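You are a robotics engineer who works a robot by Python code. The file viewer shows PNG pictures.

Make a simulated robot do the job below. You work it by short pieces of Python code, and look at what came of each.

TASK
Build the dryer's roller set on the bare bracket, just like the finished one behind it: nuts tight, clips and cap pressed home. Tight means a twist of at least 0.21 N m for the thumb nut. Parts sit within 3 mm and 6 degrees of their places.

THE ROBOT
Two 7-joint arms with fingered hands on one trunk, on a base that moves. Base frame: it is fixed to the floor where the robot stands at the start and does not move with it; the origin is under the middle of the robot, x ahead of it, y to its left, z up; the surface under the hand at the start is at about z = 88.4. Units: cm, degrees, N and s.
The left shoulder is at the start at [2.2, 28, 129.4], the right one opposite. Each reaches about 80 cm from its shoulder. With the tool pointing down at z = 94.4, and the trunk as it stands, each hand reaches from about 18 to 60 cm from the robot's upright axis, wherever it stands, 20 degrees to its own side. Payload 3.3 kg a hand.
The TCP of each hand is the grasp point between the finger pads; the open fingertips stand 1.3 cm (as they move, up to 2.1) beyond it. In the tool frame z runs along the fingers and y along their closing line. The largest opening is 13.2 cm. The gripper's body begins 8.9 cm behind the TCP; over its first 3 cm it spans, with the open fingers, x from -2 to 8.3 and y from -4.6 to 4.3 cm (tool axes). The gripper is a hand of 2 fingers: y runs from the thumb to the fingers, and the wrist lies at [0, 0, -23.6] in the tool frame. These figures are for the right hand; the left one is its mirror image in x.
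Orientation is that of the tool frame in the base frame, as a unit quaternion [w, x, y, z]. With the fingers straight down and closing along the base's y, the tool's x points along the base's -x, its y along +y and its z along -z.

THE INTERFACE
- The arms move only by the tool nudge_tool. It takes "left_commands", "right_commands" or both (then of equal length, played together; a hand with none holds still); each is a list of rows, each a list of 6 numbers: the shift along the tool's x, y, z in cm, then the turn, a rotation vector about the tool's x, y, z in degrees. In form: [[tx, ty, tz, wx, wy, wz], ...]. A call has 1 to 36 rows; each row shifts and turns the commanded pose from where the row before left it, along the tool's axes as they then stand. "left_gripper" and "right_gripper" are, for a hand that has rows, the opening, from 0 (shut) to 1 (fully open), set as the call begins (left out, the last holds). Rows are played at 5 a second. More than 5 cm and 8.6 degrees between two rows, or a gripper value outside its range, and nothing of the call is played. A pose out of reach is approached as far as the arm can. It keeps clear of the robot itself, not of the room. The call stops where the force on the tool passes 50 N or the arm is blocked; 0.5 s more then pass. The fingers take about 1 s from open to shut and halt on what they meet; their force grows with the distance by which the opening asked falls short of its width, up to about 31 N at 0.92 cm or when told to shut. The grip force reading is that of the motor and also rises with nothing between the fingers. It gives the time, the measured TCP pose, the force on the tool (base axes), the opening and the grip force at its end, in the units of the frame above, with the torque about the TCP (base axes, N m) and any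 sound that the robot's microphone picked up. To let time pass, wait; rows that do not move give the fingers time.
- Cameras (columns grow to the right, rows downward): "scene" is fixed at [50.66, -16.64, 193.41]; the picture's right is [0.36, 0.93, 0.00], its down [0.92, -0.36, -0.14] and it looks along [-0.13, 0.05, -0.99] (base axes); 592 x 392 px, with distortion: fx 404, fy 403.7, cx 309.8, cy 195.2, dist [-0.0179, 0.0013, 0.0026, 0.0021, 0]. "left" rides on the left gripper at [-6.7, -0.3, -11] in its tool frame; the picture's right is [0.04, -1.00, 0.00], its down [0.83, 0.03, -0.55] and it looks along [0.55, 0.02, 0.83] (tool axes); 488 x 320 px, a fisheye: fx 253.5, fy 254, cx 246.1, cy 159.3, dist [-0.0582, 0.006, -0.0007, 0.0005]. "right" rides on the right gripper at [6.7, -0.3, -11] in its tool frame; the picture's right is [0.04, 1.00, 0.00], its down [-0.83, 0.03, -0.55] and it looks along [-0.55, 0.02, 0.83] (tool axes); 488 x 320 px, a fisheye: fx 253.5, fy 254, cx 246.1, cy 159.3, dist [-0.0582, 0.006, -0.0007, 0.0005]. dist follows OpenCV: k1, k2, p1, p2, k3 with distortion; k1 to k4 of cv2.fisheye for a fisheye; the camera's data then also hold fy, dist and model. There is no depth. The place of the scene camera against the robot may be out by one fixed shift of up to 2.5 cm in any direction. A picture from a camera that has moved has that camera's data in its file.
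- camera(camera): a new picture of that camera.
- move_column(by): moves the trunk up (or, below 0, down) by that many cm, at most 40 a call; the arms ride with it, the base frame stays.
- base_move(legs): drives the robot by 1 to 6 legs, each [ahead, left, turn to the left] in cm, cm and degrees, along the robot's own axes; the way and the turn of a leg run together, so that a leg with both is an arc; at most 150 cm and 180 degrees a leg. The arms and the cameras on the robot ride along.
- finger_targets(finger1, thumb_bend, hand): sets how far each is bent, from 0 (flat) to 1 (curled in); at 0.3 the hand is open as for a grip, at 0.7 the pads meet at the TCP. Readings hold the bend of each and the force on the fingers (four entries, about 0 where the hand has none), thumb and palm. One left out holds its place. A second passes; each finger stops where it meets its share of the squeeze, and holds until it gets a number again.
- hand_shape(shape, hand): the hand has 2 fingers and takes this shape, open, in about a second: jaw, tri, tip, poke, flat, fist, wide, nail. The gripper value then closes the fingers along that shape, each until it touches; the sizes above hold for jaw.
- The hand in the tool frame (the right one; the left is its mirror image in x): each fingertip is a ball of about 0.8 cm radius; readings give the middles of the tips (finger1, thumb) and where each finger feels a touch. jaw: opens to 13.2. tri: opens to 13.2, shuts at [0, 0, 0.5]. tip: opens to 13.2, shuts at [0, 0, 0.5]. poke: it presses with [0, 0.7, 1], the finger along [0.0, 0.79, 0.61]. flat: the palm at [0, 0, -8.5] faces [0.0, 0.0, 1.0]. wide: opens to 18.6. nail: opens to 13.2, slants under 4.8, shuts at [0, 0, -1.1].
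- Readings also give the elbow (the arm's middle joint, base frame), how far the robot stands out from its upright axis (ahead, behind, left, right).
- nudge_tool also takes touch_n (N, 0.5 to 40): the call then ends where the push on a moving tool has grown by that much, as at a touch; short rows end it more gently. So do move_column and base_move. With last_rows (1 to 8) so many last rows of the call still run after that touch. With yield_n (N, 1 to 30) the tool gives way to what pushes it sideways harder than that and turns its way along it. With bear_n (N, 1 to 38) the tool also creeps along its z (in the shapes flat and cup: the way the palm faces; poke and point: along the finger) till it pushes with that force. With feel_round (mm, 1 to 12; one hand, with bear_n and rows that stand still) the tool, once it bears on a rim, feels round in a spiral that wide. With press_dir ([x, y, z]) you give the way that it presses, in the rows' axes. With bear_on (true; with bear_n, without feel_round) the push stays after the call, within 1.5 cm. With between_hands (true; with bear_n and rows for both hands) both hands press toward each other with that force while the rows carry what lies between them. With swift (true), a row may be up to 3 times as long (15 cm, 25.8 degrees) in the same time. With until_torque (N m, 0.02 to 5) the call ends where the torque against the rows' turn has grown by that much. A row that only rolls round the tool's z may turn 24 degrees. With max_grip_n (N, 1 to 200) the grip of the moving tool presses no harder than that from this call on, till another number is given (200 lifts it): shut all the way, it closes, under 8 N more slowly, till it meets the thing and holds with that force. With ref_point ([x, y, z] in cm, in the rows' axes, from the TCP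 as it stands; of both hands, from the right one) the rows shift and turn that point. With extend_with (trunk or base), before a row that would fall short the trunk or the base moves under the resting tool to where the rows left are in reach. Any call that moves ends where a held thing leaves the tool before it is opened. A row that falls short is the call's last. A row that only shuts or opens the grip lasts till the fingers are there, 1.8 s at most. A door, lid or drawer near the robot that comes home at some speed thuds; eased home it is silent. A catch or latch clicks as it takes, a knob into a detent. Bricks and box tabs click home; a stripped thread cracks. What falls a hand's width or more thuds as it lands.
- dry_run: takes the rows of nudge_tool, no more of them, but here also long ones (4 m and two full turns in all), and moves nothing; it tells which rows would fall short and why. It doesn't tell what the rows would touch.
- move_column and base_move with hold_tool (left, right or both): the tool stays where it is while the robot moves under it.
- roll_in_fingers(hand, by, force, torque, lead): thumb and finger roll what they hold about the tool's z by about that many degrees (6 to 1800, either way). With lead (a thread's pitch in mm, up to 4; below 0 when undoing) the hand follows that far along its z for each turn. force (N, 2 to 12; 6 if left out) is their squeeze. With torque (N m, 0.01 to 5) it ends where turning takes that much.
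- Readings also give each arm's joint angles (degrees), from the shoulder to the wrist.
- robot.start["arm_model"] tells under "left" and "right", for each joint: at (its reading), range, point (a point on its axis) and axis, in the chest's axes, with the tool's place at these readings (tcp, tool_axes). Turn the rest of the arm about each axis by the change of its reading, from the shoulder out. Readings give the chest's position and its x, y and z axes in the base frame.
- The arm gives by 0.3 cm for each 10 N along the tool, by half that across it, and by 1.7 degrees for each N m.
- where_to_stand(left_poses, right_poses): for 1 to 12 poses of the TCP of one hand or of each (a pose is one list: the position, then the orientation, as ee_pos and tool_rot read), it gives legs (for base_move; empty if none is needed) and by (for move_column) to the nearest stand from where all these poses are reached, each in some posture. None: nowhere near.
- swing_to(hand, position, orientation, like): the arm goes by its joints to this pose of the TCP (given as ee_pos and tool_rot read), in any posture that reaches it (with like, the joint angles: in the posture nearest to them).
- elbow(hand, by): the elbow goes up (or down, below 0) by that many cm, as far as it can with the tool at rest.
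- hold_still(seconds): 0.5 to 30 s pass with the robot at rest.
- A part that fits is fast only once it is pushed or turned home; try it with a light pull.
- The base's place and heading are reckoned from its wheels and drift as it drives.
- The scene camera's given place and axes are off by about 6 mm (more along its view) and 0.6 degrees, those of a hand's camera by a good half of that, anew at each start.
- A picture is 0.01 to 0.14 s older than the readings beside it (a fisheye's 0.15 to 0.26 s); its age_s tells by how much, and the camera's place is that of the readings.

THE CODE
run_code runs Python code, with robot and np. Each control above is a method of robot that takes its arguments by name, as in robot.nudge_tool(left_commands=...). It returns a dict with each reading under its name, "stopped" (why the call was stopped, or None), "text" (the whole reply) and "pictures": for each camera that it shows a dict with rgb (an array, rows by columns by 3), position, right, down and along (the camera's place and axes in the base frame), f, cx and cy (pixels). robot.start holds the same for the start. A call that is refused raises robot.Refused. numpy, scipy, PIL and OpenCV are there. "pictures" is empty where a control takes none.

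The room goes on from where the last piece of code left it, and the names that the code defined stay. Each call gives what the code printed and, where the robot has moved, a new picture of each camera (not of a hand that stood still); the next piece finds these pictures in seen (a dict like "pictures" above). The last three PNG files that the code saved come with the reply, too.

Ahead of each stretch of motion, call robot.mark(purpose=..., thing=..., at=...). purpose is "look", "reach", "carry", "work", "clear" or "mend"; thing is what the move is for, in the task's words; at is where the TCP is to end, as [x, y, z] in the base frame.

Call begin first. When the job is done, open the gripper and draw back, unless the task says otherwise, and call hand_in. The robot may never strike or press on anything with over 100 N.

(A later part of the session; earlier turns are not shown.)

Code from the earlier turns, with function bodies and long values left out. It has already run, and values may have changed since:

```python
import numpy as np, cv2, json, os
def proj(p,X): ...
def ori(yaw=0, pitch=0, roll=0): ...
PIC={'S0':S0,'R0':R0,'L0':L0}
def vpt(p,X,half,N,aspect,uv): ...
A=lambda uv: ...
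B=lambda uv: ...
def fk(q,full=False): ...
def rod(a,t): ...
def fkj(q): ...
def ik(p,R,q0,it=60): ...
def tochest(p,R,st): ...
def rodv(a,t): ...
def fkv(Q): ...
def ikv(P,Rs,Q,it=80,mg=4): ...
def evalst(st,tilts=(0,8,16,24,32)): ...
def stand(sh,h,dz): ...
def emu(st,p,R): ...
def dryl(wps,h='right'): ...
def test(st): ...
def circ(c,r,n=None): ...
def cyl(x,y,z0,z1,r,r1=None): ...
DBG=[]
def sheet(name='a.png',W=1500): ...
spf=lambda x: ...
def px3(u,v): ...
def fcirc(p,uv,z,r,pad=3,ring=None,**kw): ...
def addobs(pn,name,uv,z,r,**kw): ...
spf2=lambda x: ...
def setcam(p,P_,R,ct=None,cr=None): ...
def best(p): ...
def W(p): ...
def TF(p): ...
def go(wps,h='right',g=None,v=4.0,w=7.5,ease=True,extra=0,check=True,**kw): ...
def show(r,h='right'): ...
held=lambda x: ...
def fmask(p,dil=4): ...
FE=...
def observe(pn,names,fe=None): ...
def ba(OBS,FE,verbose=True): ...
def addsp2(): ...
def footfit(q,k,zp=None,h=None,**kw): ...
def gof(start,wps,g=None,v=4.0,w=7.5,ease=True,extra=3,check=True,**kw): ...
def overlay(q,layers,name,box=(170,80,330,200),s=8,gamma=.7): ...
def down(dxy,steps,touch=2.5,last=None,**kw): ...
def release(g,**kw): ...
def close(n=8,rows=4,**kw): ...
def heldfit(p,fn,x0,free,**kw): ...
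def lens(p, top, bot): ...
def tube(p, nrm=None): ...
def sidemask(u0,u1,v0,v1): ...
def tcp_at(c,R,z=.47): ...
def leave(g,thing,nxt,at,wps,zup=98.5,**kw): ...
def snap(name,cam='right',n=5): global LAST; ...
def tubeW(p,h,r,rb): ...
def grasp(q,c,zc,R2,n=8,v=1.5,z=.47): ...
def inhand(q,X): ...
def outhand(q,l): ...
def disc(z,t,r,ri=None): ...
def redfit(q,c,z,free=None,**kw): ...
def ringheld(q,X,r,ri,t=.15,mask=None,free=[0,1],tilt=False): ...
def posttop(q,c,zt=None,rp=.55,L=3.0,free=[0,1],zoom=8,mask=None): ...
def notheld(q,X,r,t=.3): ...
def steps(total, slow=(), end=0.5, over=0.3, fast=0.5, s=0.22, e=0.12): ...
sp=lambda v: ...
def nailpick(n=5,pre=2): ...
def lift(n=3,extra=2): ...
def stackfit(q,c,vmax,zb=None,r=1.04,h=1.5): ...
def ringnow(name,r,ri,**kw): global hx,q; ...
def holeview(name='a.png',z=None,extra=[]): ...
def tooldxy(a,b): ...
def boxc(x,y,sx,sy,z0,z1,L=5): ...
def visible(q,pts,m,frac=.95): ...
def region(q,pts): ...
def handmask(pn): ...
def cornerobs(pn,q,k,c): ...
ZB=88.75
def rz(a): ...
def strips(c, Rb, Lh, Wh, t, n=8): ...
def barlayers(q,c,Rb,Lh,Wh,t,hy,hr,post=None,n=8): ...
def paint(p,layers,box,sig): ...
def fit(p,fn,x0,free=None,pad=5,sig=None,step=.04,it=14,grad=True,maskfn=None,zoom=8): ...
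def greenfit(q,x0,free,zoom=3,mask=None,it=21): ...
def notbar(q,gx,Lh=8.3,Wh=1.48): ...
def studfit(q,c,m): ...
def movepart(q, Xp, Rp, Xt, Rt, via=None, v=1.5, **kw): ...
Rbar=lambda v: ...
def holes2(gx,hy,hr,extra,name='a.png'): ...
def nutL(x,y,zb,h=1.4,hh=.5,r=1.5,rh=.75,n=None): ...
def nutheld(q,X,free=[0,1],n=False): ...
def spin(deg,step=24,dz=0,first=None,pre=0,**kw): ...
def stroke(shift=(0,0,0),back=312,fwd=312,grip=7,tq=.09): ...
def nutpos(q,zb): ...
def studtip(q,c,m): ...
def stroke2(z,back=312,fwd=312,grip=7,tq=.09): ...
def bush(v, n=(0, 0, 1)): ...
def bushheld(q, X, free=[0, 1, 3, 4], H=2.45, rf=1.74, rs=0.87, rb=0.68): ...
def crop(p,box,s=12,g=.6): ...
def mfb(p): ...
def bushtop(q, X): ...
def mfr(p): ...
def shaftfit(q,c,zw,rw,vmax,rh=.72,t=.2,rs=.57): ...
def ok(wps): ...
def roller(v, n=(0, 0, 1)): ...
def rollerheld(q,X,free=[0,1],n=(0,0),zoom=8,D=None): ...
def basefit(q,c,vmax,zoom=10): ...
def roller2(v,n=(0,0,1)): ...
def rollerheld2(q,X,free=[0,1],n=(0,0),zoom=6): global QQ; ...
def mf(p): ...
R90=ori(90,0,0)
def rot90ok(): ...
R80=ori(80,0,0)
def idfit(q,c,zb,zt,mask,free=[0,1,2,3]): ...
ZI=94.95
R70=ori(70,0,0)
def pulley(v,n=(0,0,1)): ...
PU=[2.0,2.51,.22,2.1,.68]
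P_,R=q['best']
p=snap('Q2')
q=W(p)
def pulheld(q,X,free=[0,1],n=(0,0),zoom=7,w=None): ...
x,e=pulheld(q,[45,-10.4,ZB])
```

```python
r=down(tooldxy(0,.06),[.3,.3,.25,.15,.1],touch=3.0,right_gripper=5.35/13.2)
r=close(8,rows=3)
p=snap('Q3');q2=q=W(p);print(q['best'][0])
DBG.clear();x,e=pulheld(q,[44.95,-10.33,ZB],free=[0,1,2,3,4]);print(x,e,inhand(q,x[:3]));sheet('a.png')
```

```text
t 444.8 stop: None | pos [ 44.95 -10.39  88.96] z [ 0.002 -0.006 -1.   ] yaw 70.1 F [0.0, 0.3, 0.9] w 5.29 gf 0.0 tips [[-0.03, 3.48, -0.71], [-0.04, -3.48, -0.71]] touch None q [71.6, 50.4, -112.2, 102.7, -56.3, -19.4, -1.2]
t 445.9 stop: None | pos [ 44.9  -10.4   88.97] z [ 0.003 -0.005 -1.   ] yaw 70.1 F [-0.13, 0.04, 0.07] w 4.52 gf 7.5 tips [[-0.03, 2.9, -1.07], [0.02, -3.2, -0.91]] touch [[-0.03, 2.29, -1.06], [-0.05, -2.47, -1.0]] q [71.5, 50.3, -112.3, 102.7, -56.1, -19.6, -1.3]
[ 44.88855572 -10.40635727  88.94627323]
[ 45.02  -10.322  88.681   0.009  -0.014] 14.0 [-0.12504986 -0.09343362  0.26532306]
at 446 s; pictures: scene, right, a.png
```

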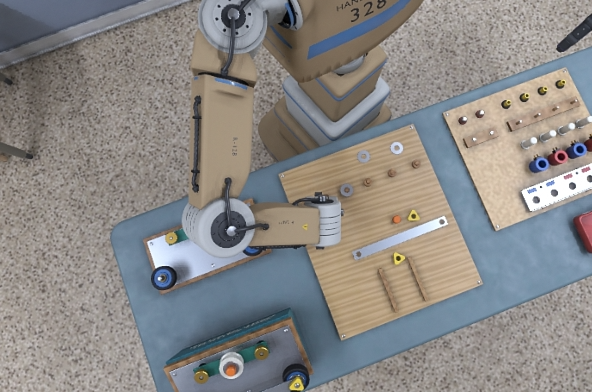

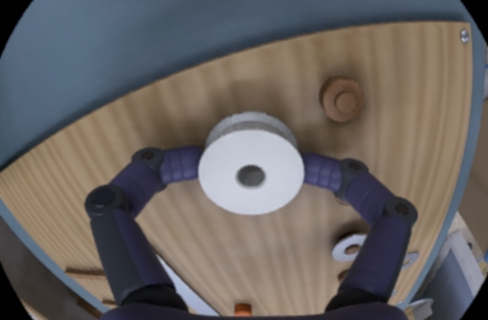

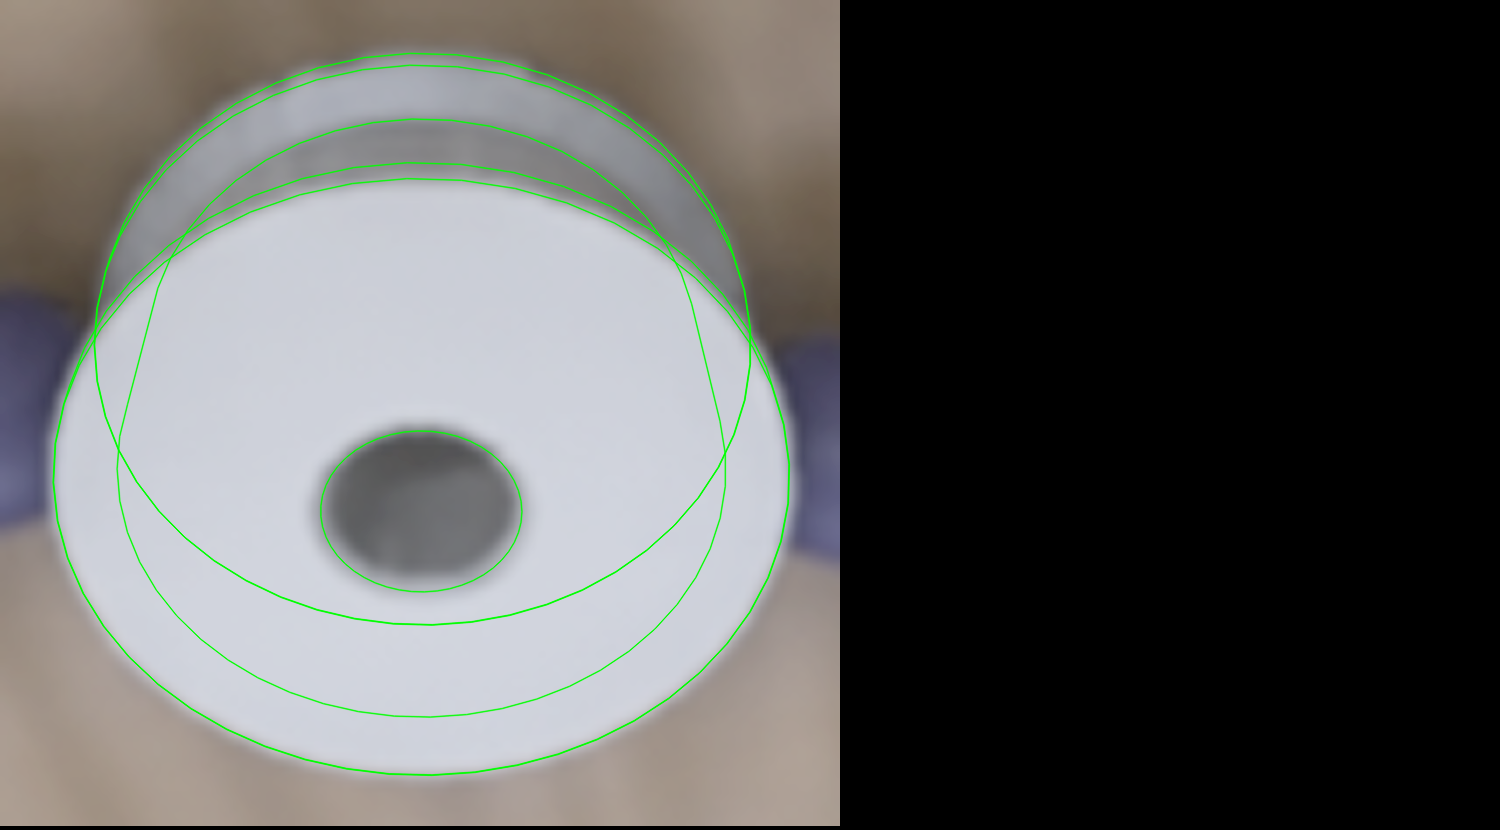

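```python
DBG.clear();x,e=pulheld(q,[45.0,-10.35,88.78]);DBG.clear();HL=inhand(q,x[:3]);print(x,e,HL)
T=np.array([35.45,-39.2,95.75])-R90@HL
robot.mark(purpose='carry',thing='white pulley',at=[float(T[0]),float(T[1]),92.05])
P_,R=q['best']
r=gof((P_,R),[(P_+[0,0,2.2],R),([41,-18,97.4],R80),([36.3,-28,97.4],R90),([T[0],T[1]+3,T[2]+.5],R90),(T,R90)])
p=snap('Q4');q3=q=W(p);print(q['best'][0],T)
hx,e=pulheld(q,outhand(q,HL),free=[0,1,3,4],zoom=6);print(hx,e,outhand(q,HL))
def mfp(p):
    mm=np.ones((320,488),np.uint8);cv2.fillConvexPoly(mm,cv2.convexHull(np.round(proj(p,cyl(hx[0],hx[1],hx[2],hx[2]+2,2.62))).astype(np.int32)),0);return (mm>0)&fmask(p,2)
xs,e=fit(q,lambda v:[cyl(v[0],v[1],91.62,91.82,2.16),circ((v[0],v[1],91.82),2.16),circ((v[0],v[1],91.82),.72),cyl(v[2],v[3],91.82,ZI,.56)],[35.45,-39.2,35.45,-39.2],pad=3,maskfn=mfp,it=21,step=.03,zoom=10);print(xs,e)
sheet('a.png')
```

```text
[ 45.017 -10.409  88.78    0.      0.   ] 15.7 [-0.04189852 -0.12079045  0.16675097]
t 448.9 stop: None | pos [ 35.23 -39.28  95.75] z [-0.004 -0.004 -1.   ] yaw 89.7 F [0.3, 0.13, -0.52] w 4.13 gf 7.5 tips [[-0.02, 2.78, -1.22], [0.02, -3.11, -1.04]] touch [[-0.04, 2.19, -1.22], [0.01, -2.49, -1.11]] q [80.1, 109.3, -115.3, 108.0, -55.9, -7.2, -74.0]
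[ 35.20571579 -39.27418658  95.73516431] [ 35.32920955 -39.24189852  95.91675097]
[ 35.34  -39.159  95.568  -0.011   0.011] 32.9 [ 35.32599757 -39.23352824  95.56774   ]
[ 35.363 -39.21   35.45  -38.84 ] 13.5
at 449 s; pictures: scene, right, a.png
```

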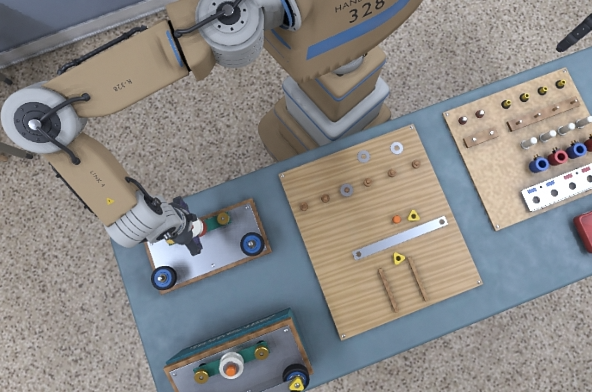

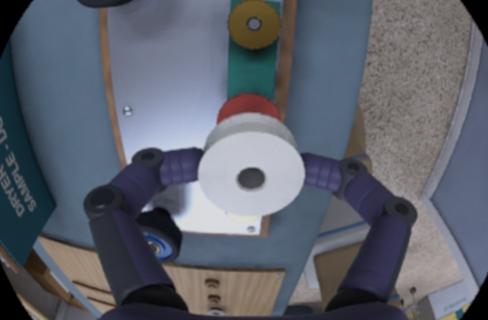

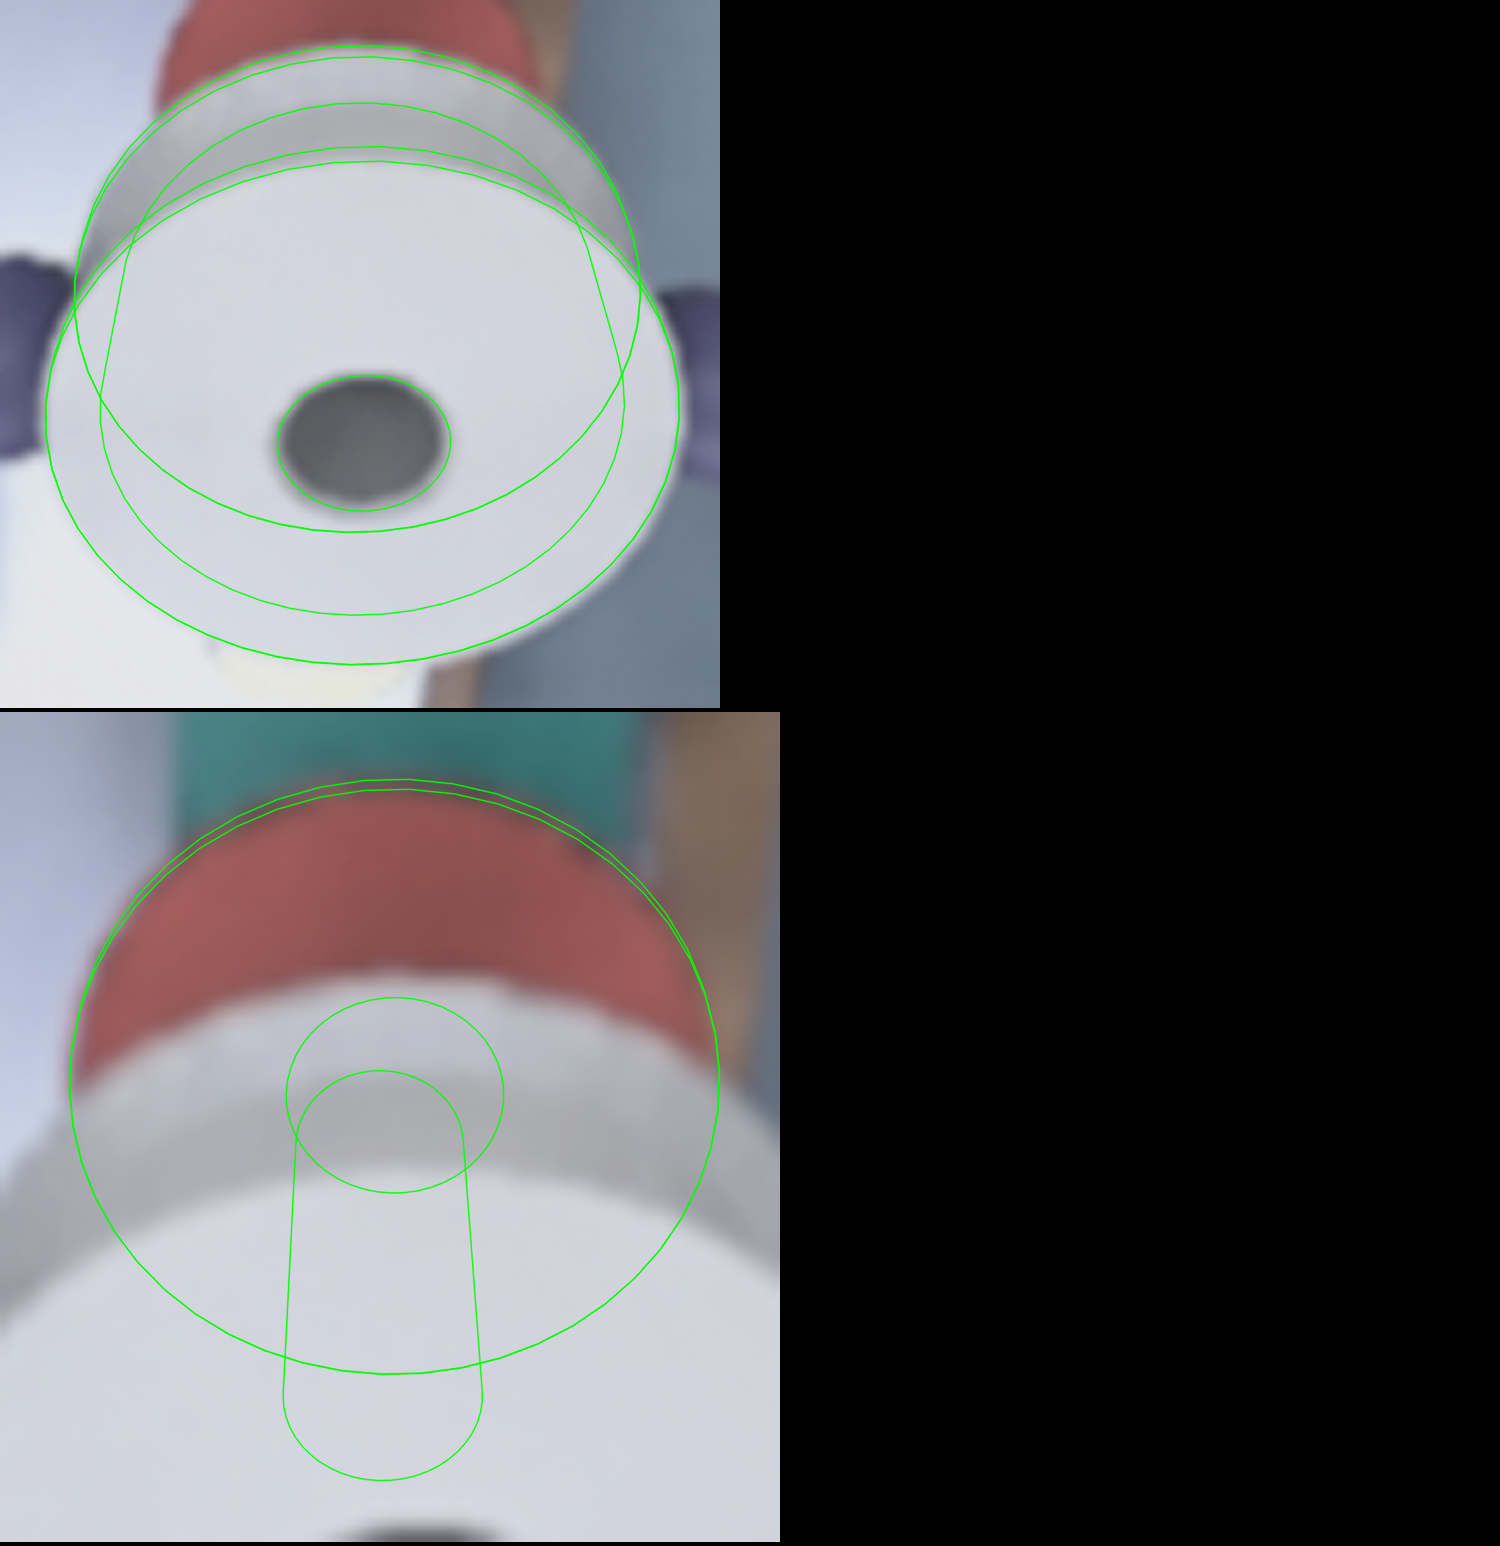

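```python
r=down((.07,-.02),[.15]+steps(3.75,slow=[(.2,1.1)]),touch=2.8)
p=snap('Q5');q=W(p);print(q['best'][0],outhand(q,HL))
DBG.clear();hx,e=pulheld(q,outhand(q,HL),free=[0,1,2,3,4],zoom=7);print(hx,e);sheet('a.png')
```

```text
t 453.3 stop: stopped in row 18 (right hand): the force on the tool changed by as much as was asked; the commanded pose now lies on the row's line, as far along as the tool got | pos [ 35.29 -39.29  91.69] z [-0.001  0.007 -1.   ] yaw 89.7 F [-2.1, 0.9, 1.1] w 4.19 gf 7.5 tips [[-0.02, 2.78, -1.22], [0.02, -3.11, -1.04]] touch [[-0.02, 2.28, -1.18], [0.0, -2.48, -1.12]] q [76.7, 102.4, -125.4, 102.1, -41.7, -6.0, -73.9]
   > stopped in row 18 (right hand): the force on the tool changed by as much as was asked; the commanded pose now lies on the row's line, as far along as the tool got
[ 35.30418527 -39.27090786  91.72752883] [ 35.42504536 -39.22859339  91.56093342]
[ 35.404 -39.171  91.687   0.024  -0.001] 49.5
at 453 s; pictures: scene, right, a.png
```

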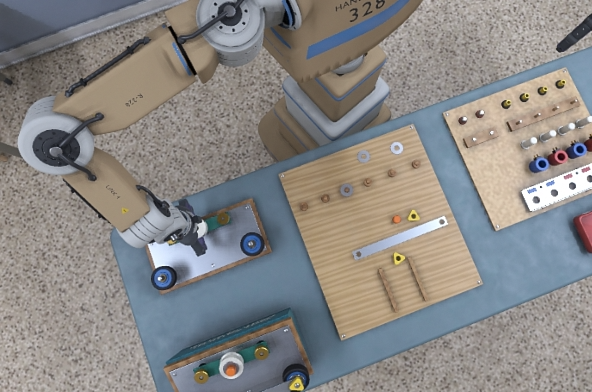

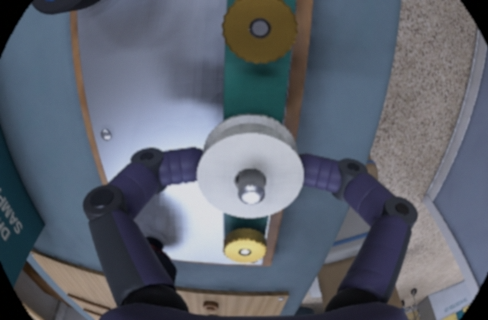

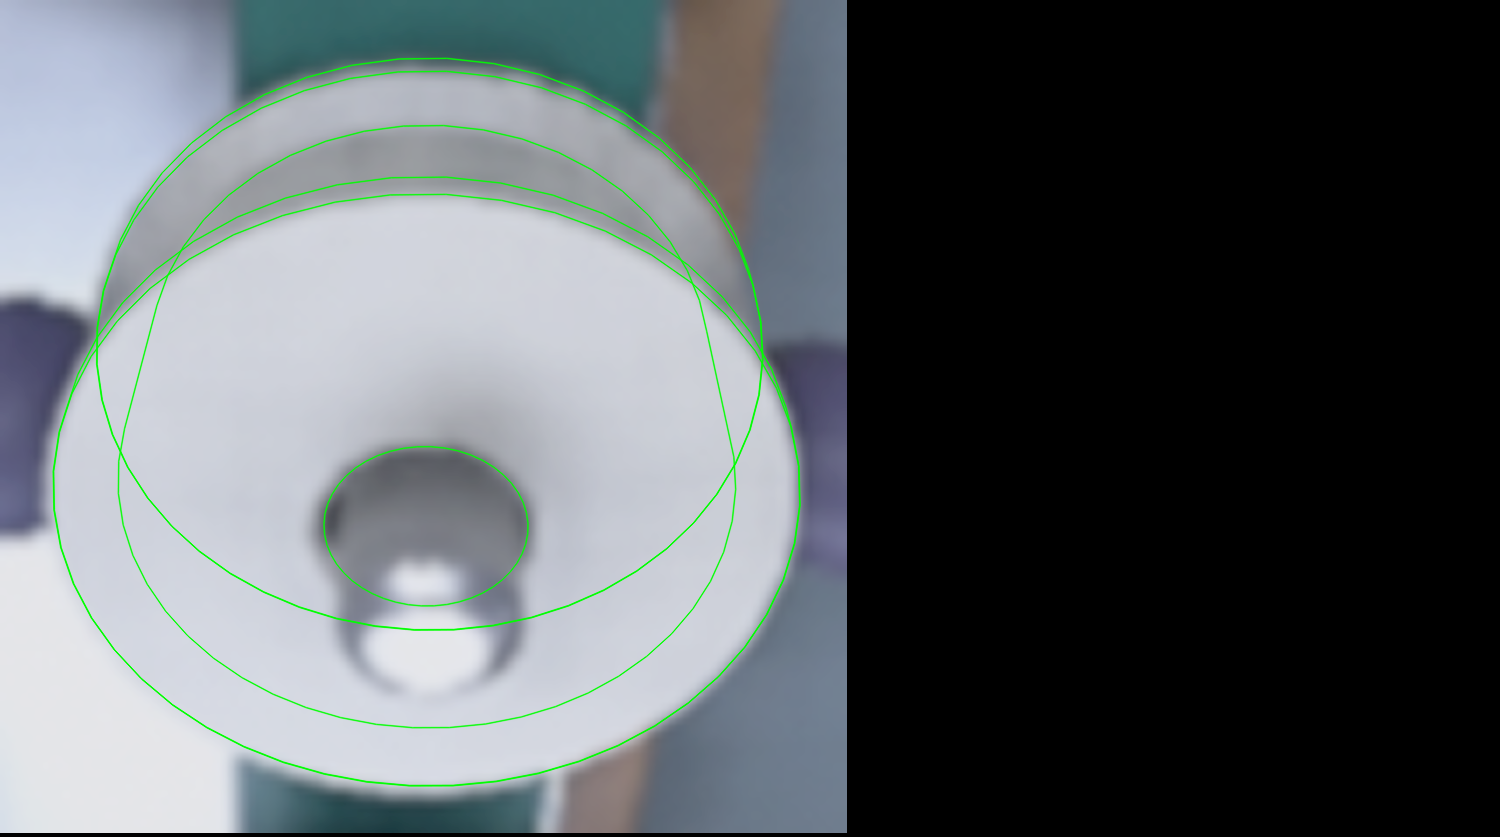

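```python
P_,R=q['best']
robot.mark(purpose='clear',thing='white pulley',at=[float(P_[0]),float(P_[1]),97.0]);release(5.7/13.2)
robot.mark(purpose='reach',thing='steel washer',at=[39.95,-.5,89.0])
r=gof((P_,R),[(np.r_[P_[:2],96.6],R),([36.5,-26,97],R90)],extra=0) if False else None
r=gof((P_,R),[(np.r_[P_[:2],96.8],R),([37,-22,96.8],R90),([39.95,-.5,91.0],R90)])
p=snap('R4');q=W(p);print(q['best'][0])
DBG.clear()
x,e=fit(q,lambda v:[cyl(v[0],v[1],v[2]-.2,v[2],v[3]),circ(v[:3],v[3]),circ(v[:3],v[4])],[39.95,-.5,89.55,1.62,.69],free=[0,1,2,4],pad=3,it=24,zoom=10);print(x,e)
sheet('a.png')
```

```text
t 454.6 stop: None | pos [ 35.32 -39.32  91.67] z [-0.001  0.007 -1.   ] yaw 89.7 F [-0.36, 0.59, 0.28] w 5.7 gf 0.0 tips [[0.03, 3.68, -0.55], [0.06, -3.58, -0.6]] touch None q [76.7, 102.3, -125.3, 102.0, -41.7, -5.9, -73.9]
t 457.9 stop: None | pos [39.97 -0.39 90.69] z [-0.003 -0.006 -1.   ] yaw 90.3 F [0.17, 0.18, 0.1] w 5.7 gf 0.0 tips [[0.03, 3.68, -0.55], [0.06, -3.58, -0.6]] touch None q [72.1, 32.9, -109.5, 108.6, -66.6, -23.5, 3.2]
[39.89537915 -0.40462374 90.73142744]
[39.91  -0.622 89.826  1.62   0.687] 14.1
at 458 s; pictures: scene, right, a.png
```

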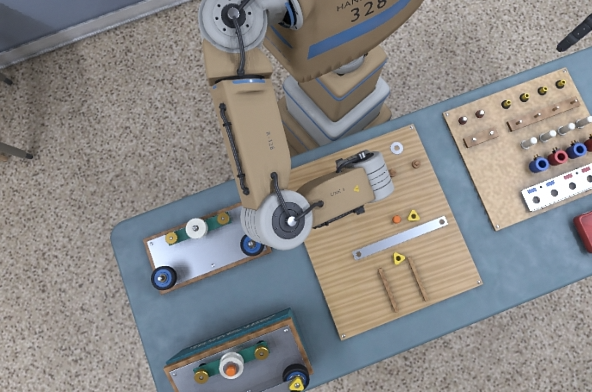

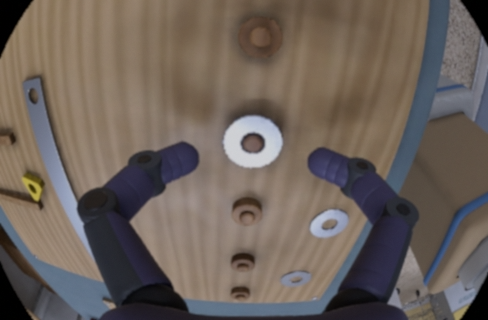

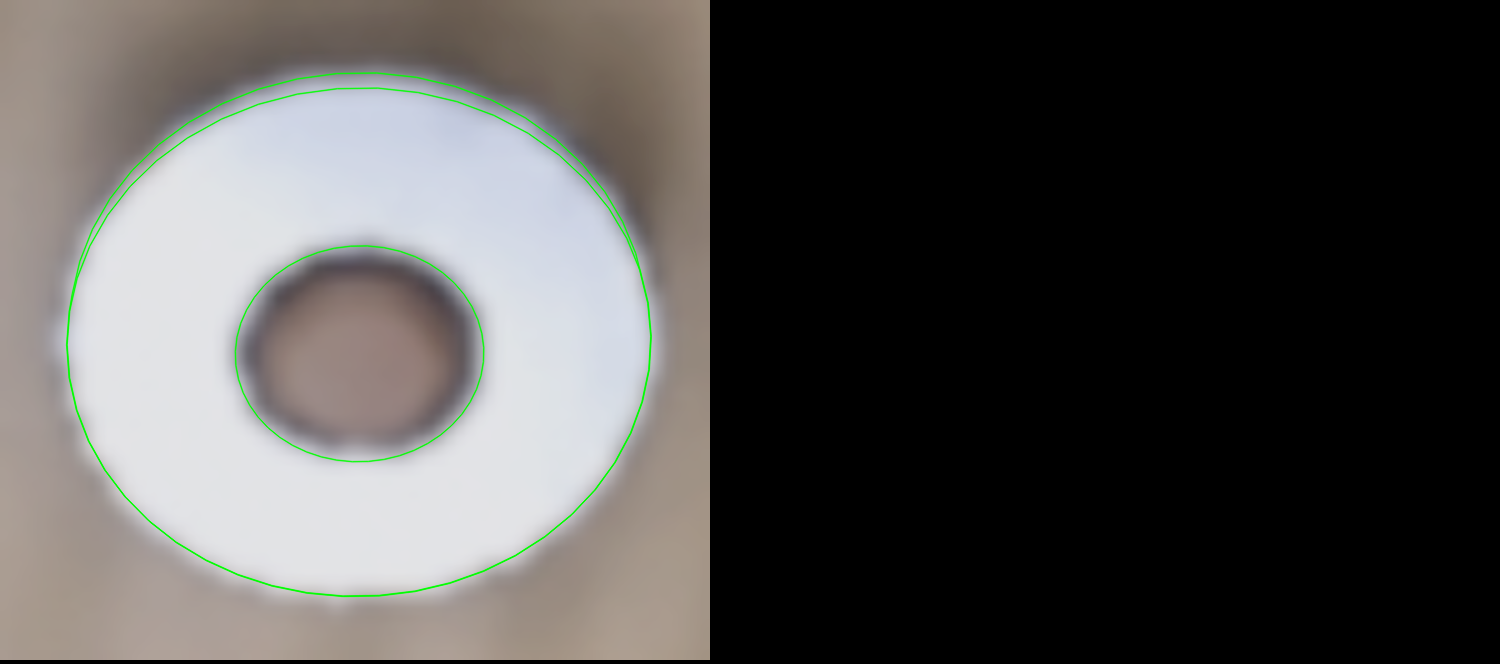

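```python
def wfit(qq,X,free=[0,1,3],zoom=8):
    return fit(qq,lambda v:[circ(v[:3],v[3]),circ(v[:3],v[4])],[*X,1.62,.68],free=free,pad=2,it=18,zoom=zoom,maskfn=lambda p:fmask(p,1))
DBG.clear()
for name,X,pics in(('w0',(39.93,-.5,89.6),('R4','L1','L2','Q1','Q2','M1','O4','O5')),('w1',(33.14,7.15,88.95),('R4','L1','L2','Q1'))):
    A_=[];b_=[]
    for nm in pics:
        qq=W(PIC[nm]);uv=proj(qq,np.array([X]))[0]
        if not(15<uv[0]<473 and 15<uv[1]<305): continue
        x,e=wfit(qq,X);o=np.array(qq['position']);d=x[:3]-o;D=np.linalg.norm(d);d/=D;print(name,nm,x,e,np.round(d,2),round(D))
        M=(np.eye(3)-np.outer(d,d))/(.07+.004*D);A_.append(M);b_.append(M@o)
    print(name,np.linalg.lstsq(np.vstack(A_),np.hstack(b_),rcond=None)[0])
sheet('a.png');q=W(PIC['R4'])
```

```text
w0 R4 [39.898 -0.505 89.6    1.65   0.68 ] 15.0 [-0.05  0.49 -0.87] 14
w0 L1 [40.    -0.653 89.6    1.664  0.68 ] 13.9 [ 0.6   0.27 -0.75] 21
w0 L2 [40.048 -0.551 89.6    1.63   0.68 ] 19.4 [ 0.68  0.32 -0.66] 19
w0 Q1 [39.885 -0.444 89.6    1.675  0.68 ] 16.5 [-0.15  0.76 -0.63] 22
w0 Q2 [39.832 -0.39  89.6    1.664  0.68 ] 13.5 [-0.16  0.81 -0.56] 21
w0 [39.89818256 -0.63659273 89.75867962]
w1 R4 [33.185  7.015 88.95   1.622  0.68 ] 14.7 [-0.35  0.7  -0.62] 21
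w1 L1 [33.193  6.941 88.95   1.644  0.68 ] 11.2 [ 0.27  0.6  -0.75] 22
w1 L2 [33.225  7.021 88.95   1.646  0.68 ] 13.1 [ 0.32  0.68 -0.66] 20
w1 Q1 [33.898  7.841 88.95   2.484  0.68 ] 6.3 [-0.3   0.83 -0.48] 31
w1 [33.36953313  7.22626545 88.84092616]
at 458 s; pictures: a.png
```

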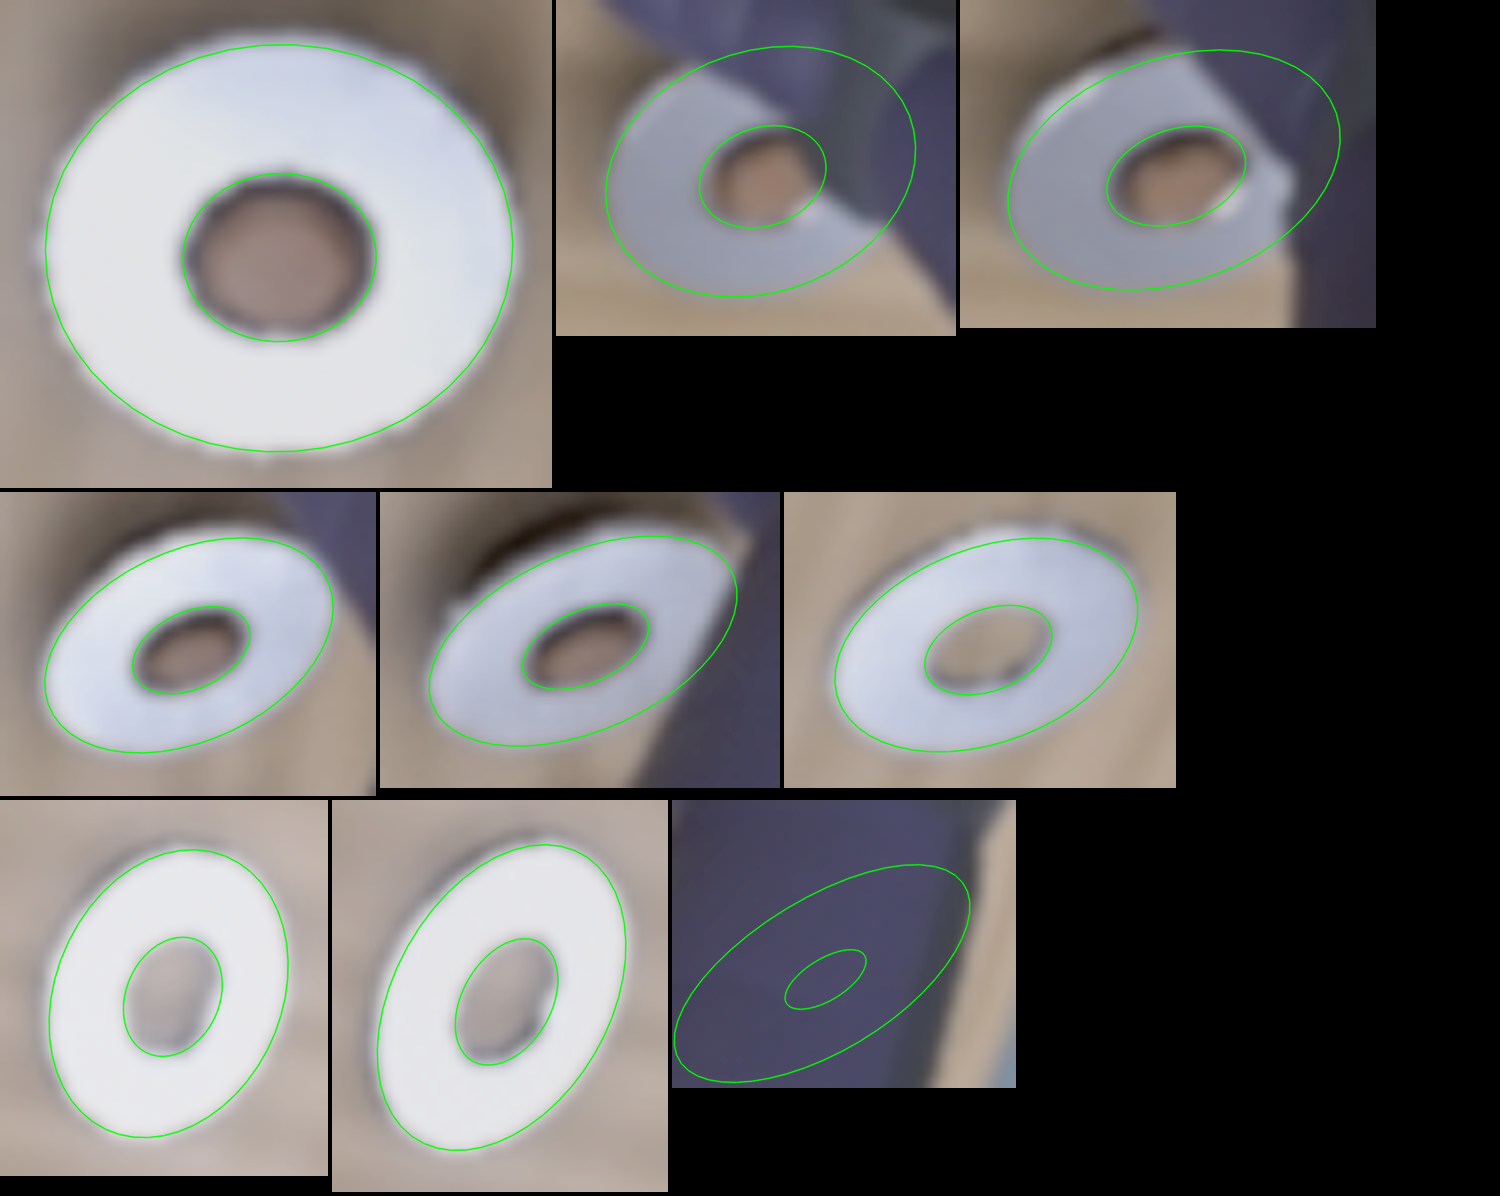

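```python
r=gof(q['best'],[([39.905,-.58,89.26],R90)],g=4.1/13.2,v=1.0,extra=2)
p=snap('R5');q=W(p);print(q['best'][0])
DBG.clear();x,e=fit(q,lambda v:[cyl(v[0],v[1],v[2]-.2,v[2],1.635),circ(v[:3],1.635),circ(v[:3],.68)],[39.905,-.58,89.73],pad=3,it=21,zoom=10,maskfn=sidemask(218,290,135,190));print(x,e,inhand(q,x))
x,e=fit(q,lambda v:[cyl(v[0],v[1],v[2]-.2,v[2],1.635),circ(v[:3],1.635),circ(v[:3],.68)],[39.905,-.58,89.73],free=[0,1],pad=3,it=21,zoom=10,maskfn=sidemask(218,290,135,190));print(x,e,inhand(q,x))
sheet('a.png')
```

```text
t 459.2 stop: None | pos [40.04 -0.56 89.31] z [-0.001  0.004 -1.   ] yaw 90.1 F [-0.16, 0.16, 0.13] w 3.93 gf 0.1 tips [[-0.06, 2.55, -1.27], [0.03, -2.87, -1.24]] touch None q [70.0, 33.2, -110.1, 106.2, -63.8, -24.8, -0.1]
[39.99524935 -0.59068546 89.26715049]
[39.939 -0.617 89.751] 14.8 [ 0.02427092  0.05671984 -0.48390141]
[39.937 -0.602 89.73 ] 14.9 [ 0.00934836  0.05866375 -0.46284106]
at 459 s; pictures: scene, right, a.png
```

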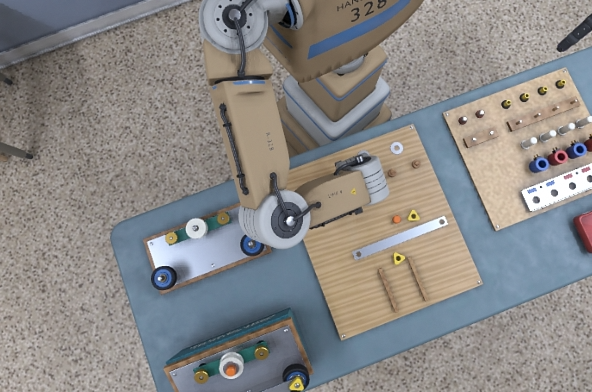

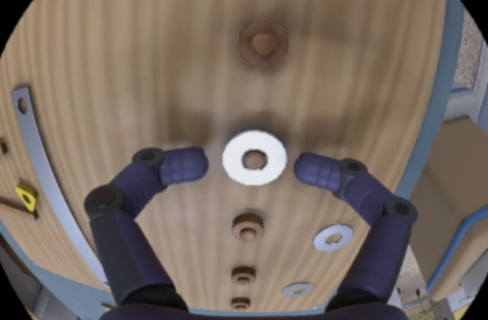

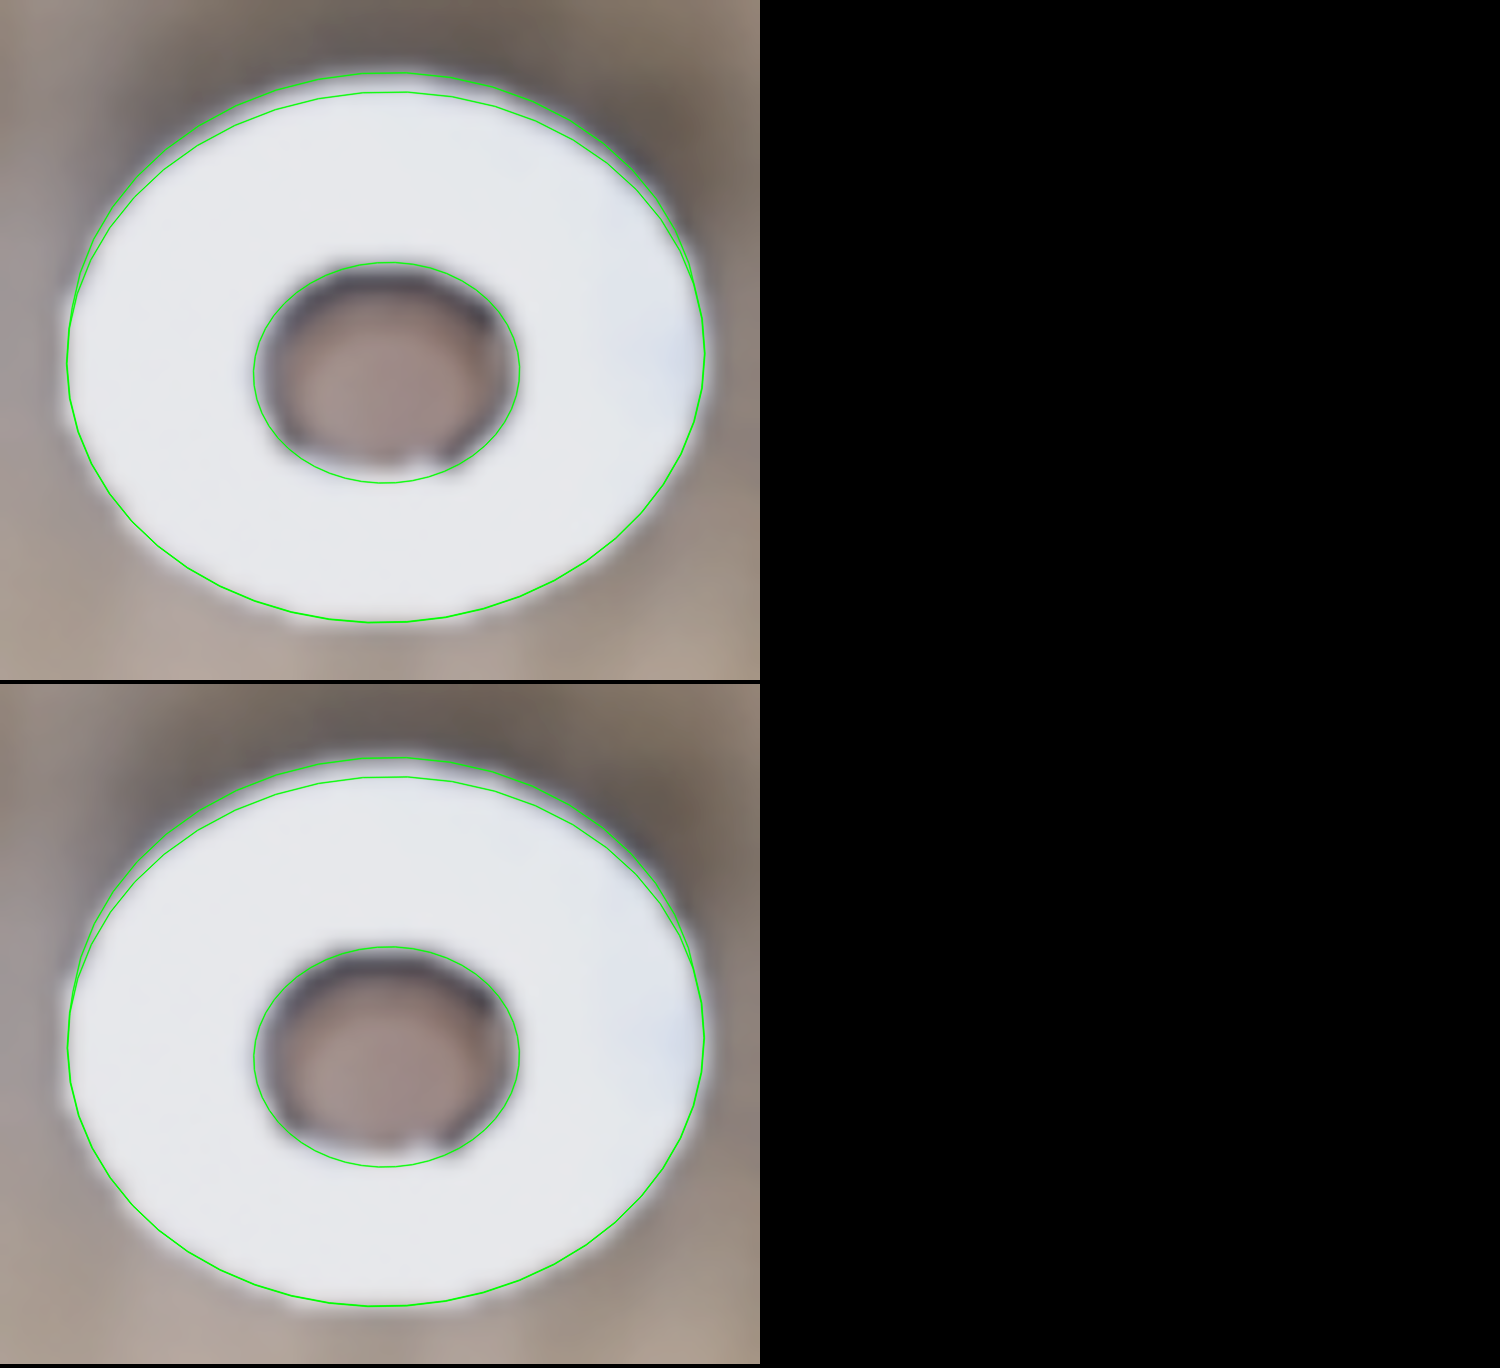

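```python
r=close(5);r=lift(2,0)
p=snap('R6');q=W(p)
HL=np.array([0,0,-.47]);DBG.clear();hx,e=ringheld(q,outhand(q,HL),1.635,.68,t=.2,tilt=True,free=[0,1,2]);print(hx,e,inhand(q,hx[:3]))
hx,e=ringheld(q,outhand(q,HL),1.635,.68,t=.2,tilt=True);print(hx,e,inhand(q,hx[:3]))
sheet('a.png')
```

```text
t 460.9 stop: None | pos [39.99 -0.56 89.36] z [-0.001  0.004 -1.   ] yaw 90.2 F [-0.99, -0.14, 0.69] w 2.48 gf 5.0 tips [[0.02, 2.03, -1.04], [0.03, -2.17, -1.21]] touch [[0.04, 1.5, -0.28], [-0.07, -1.64, -0.38]] q [70.1, 33.2, -110.0, 106.3, -63.8, -24.7, 0.0]
t 461.7 stop: None | pos [39.95 -0.63 90.96] z [ 0.     0.003 -1.   ] yaw 89.7 F [-0.2, -0.2, -0.4] w 2.45 gf 5.3 tips [[0.02, 2.03, -1.04], [0.01, -2.24, -1.05]] touch [[0.01, 1.4, -0.33], [-0.1, -1.67, -0.26]] q [71.9, 33.9, -109.1, 109.6, -66.5, -24.1, 3.3]
[40.047 -0.638 91.296 -0.02  -0.019] 16.6 [-0.01379453 -0.13155649 -0.3524584 ]
[40.052 -0.715 91.413 -0.021  0.   ] 16.7 [ 0.06284119 -0.1370539  -0.46967506]
at 462 s; pictures: scene, right, a.png
```

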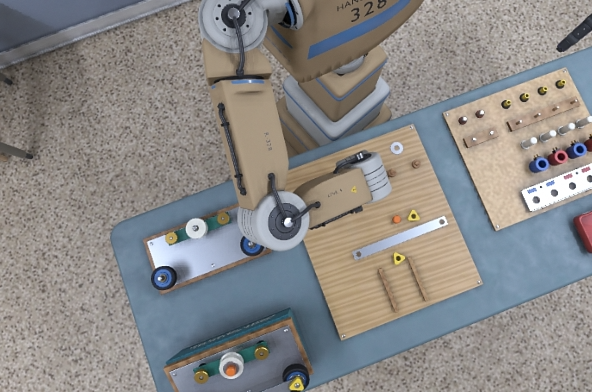

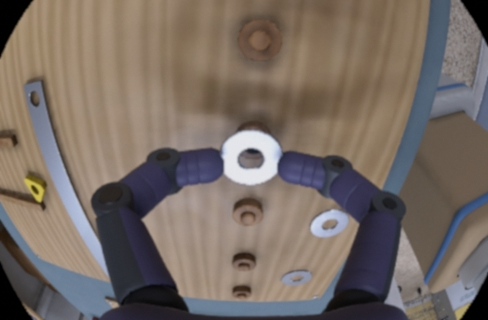

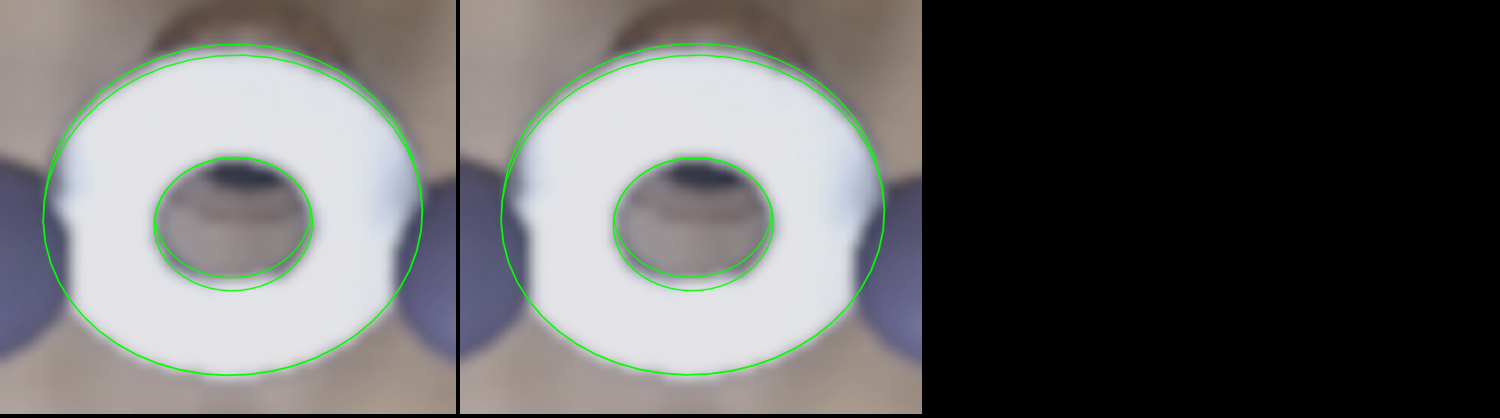

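```python
HL=np.array([.012,-.133,-.39]);T=np.array([35.42,-39.2,ZI+.85])-R90@HL
robot.mark(purpose='carry',thing='steel washer',at=[float(T[0]),float(T[1]),93.55])
P_,R=q['best']
r=gof((P_,R),[([39,-8,96],R90),([36.3,-26,97.0],R90),([T[0],T[1]+2.5,T[2]+.7],R90),(T,R90)])
p=snap('R7');q=W(p);print(q['best'][0],T)
DBG.clear();hx,e=ringheld(q,outhand(q,HL),1.635,.68,t=.2,tilt=True);print(hx,e,inhand(q,hx[:3]))
DBG.append(holeview(None,z=ZI,extra=[circ((*hx[:2],93.72),2.51)]));sheet('a.png')
```

```text
t 464.8 stop: None | pos [ 35.47 -39.17  95.39] z [ 0.001 -0.001 -1.   ] yaw 90.2 F [-0.2, 0.15, -0.35] w 2.42 gf 5.2 tips [[-0.03, 1.95, -1.02], [0.01, -2.24, -1.05]] touch [[0.03, 1.55, -0.33], [-0.03, -1.8, -0.39]] q [76.1, 108.3, -114.1, 107.9, -52.8, -6.7, -73.9]
[ 35.42824299 -39.23239969  95.39261866] [ 35.287 -39.188  95.41 ]
[ 35.601 -39.244  95.783   0.009   0.008] 21.5 [ 0.01310467 -0.17271721 -0.39035135]
at 465 s; pictures: scene, right, a.png
```

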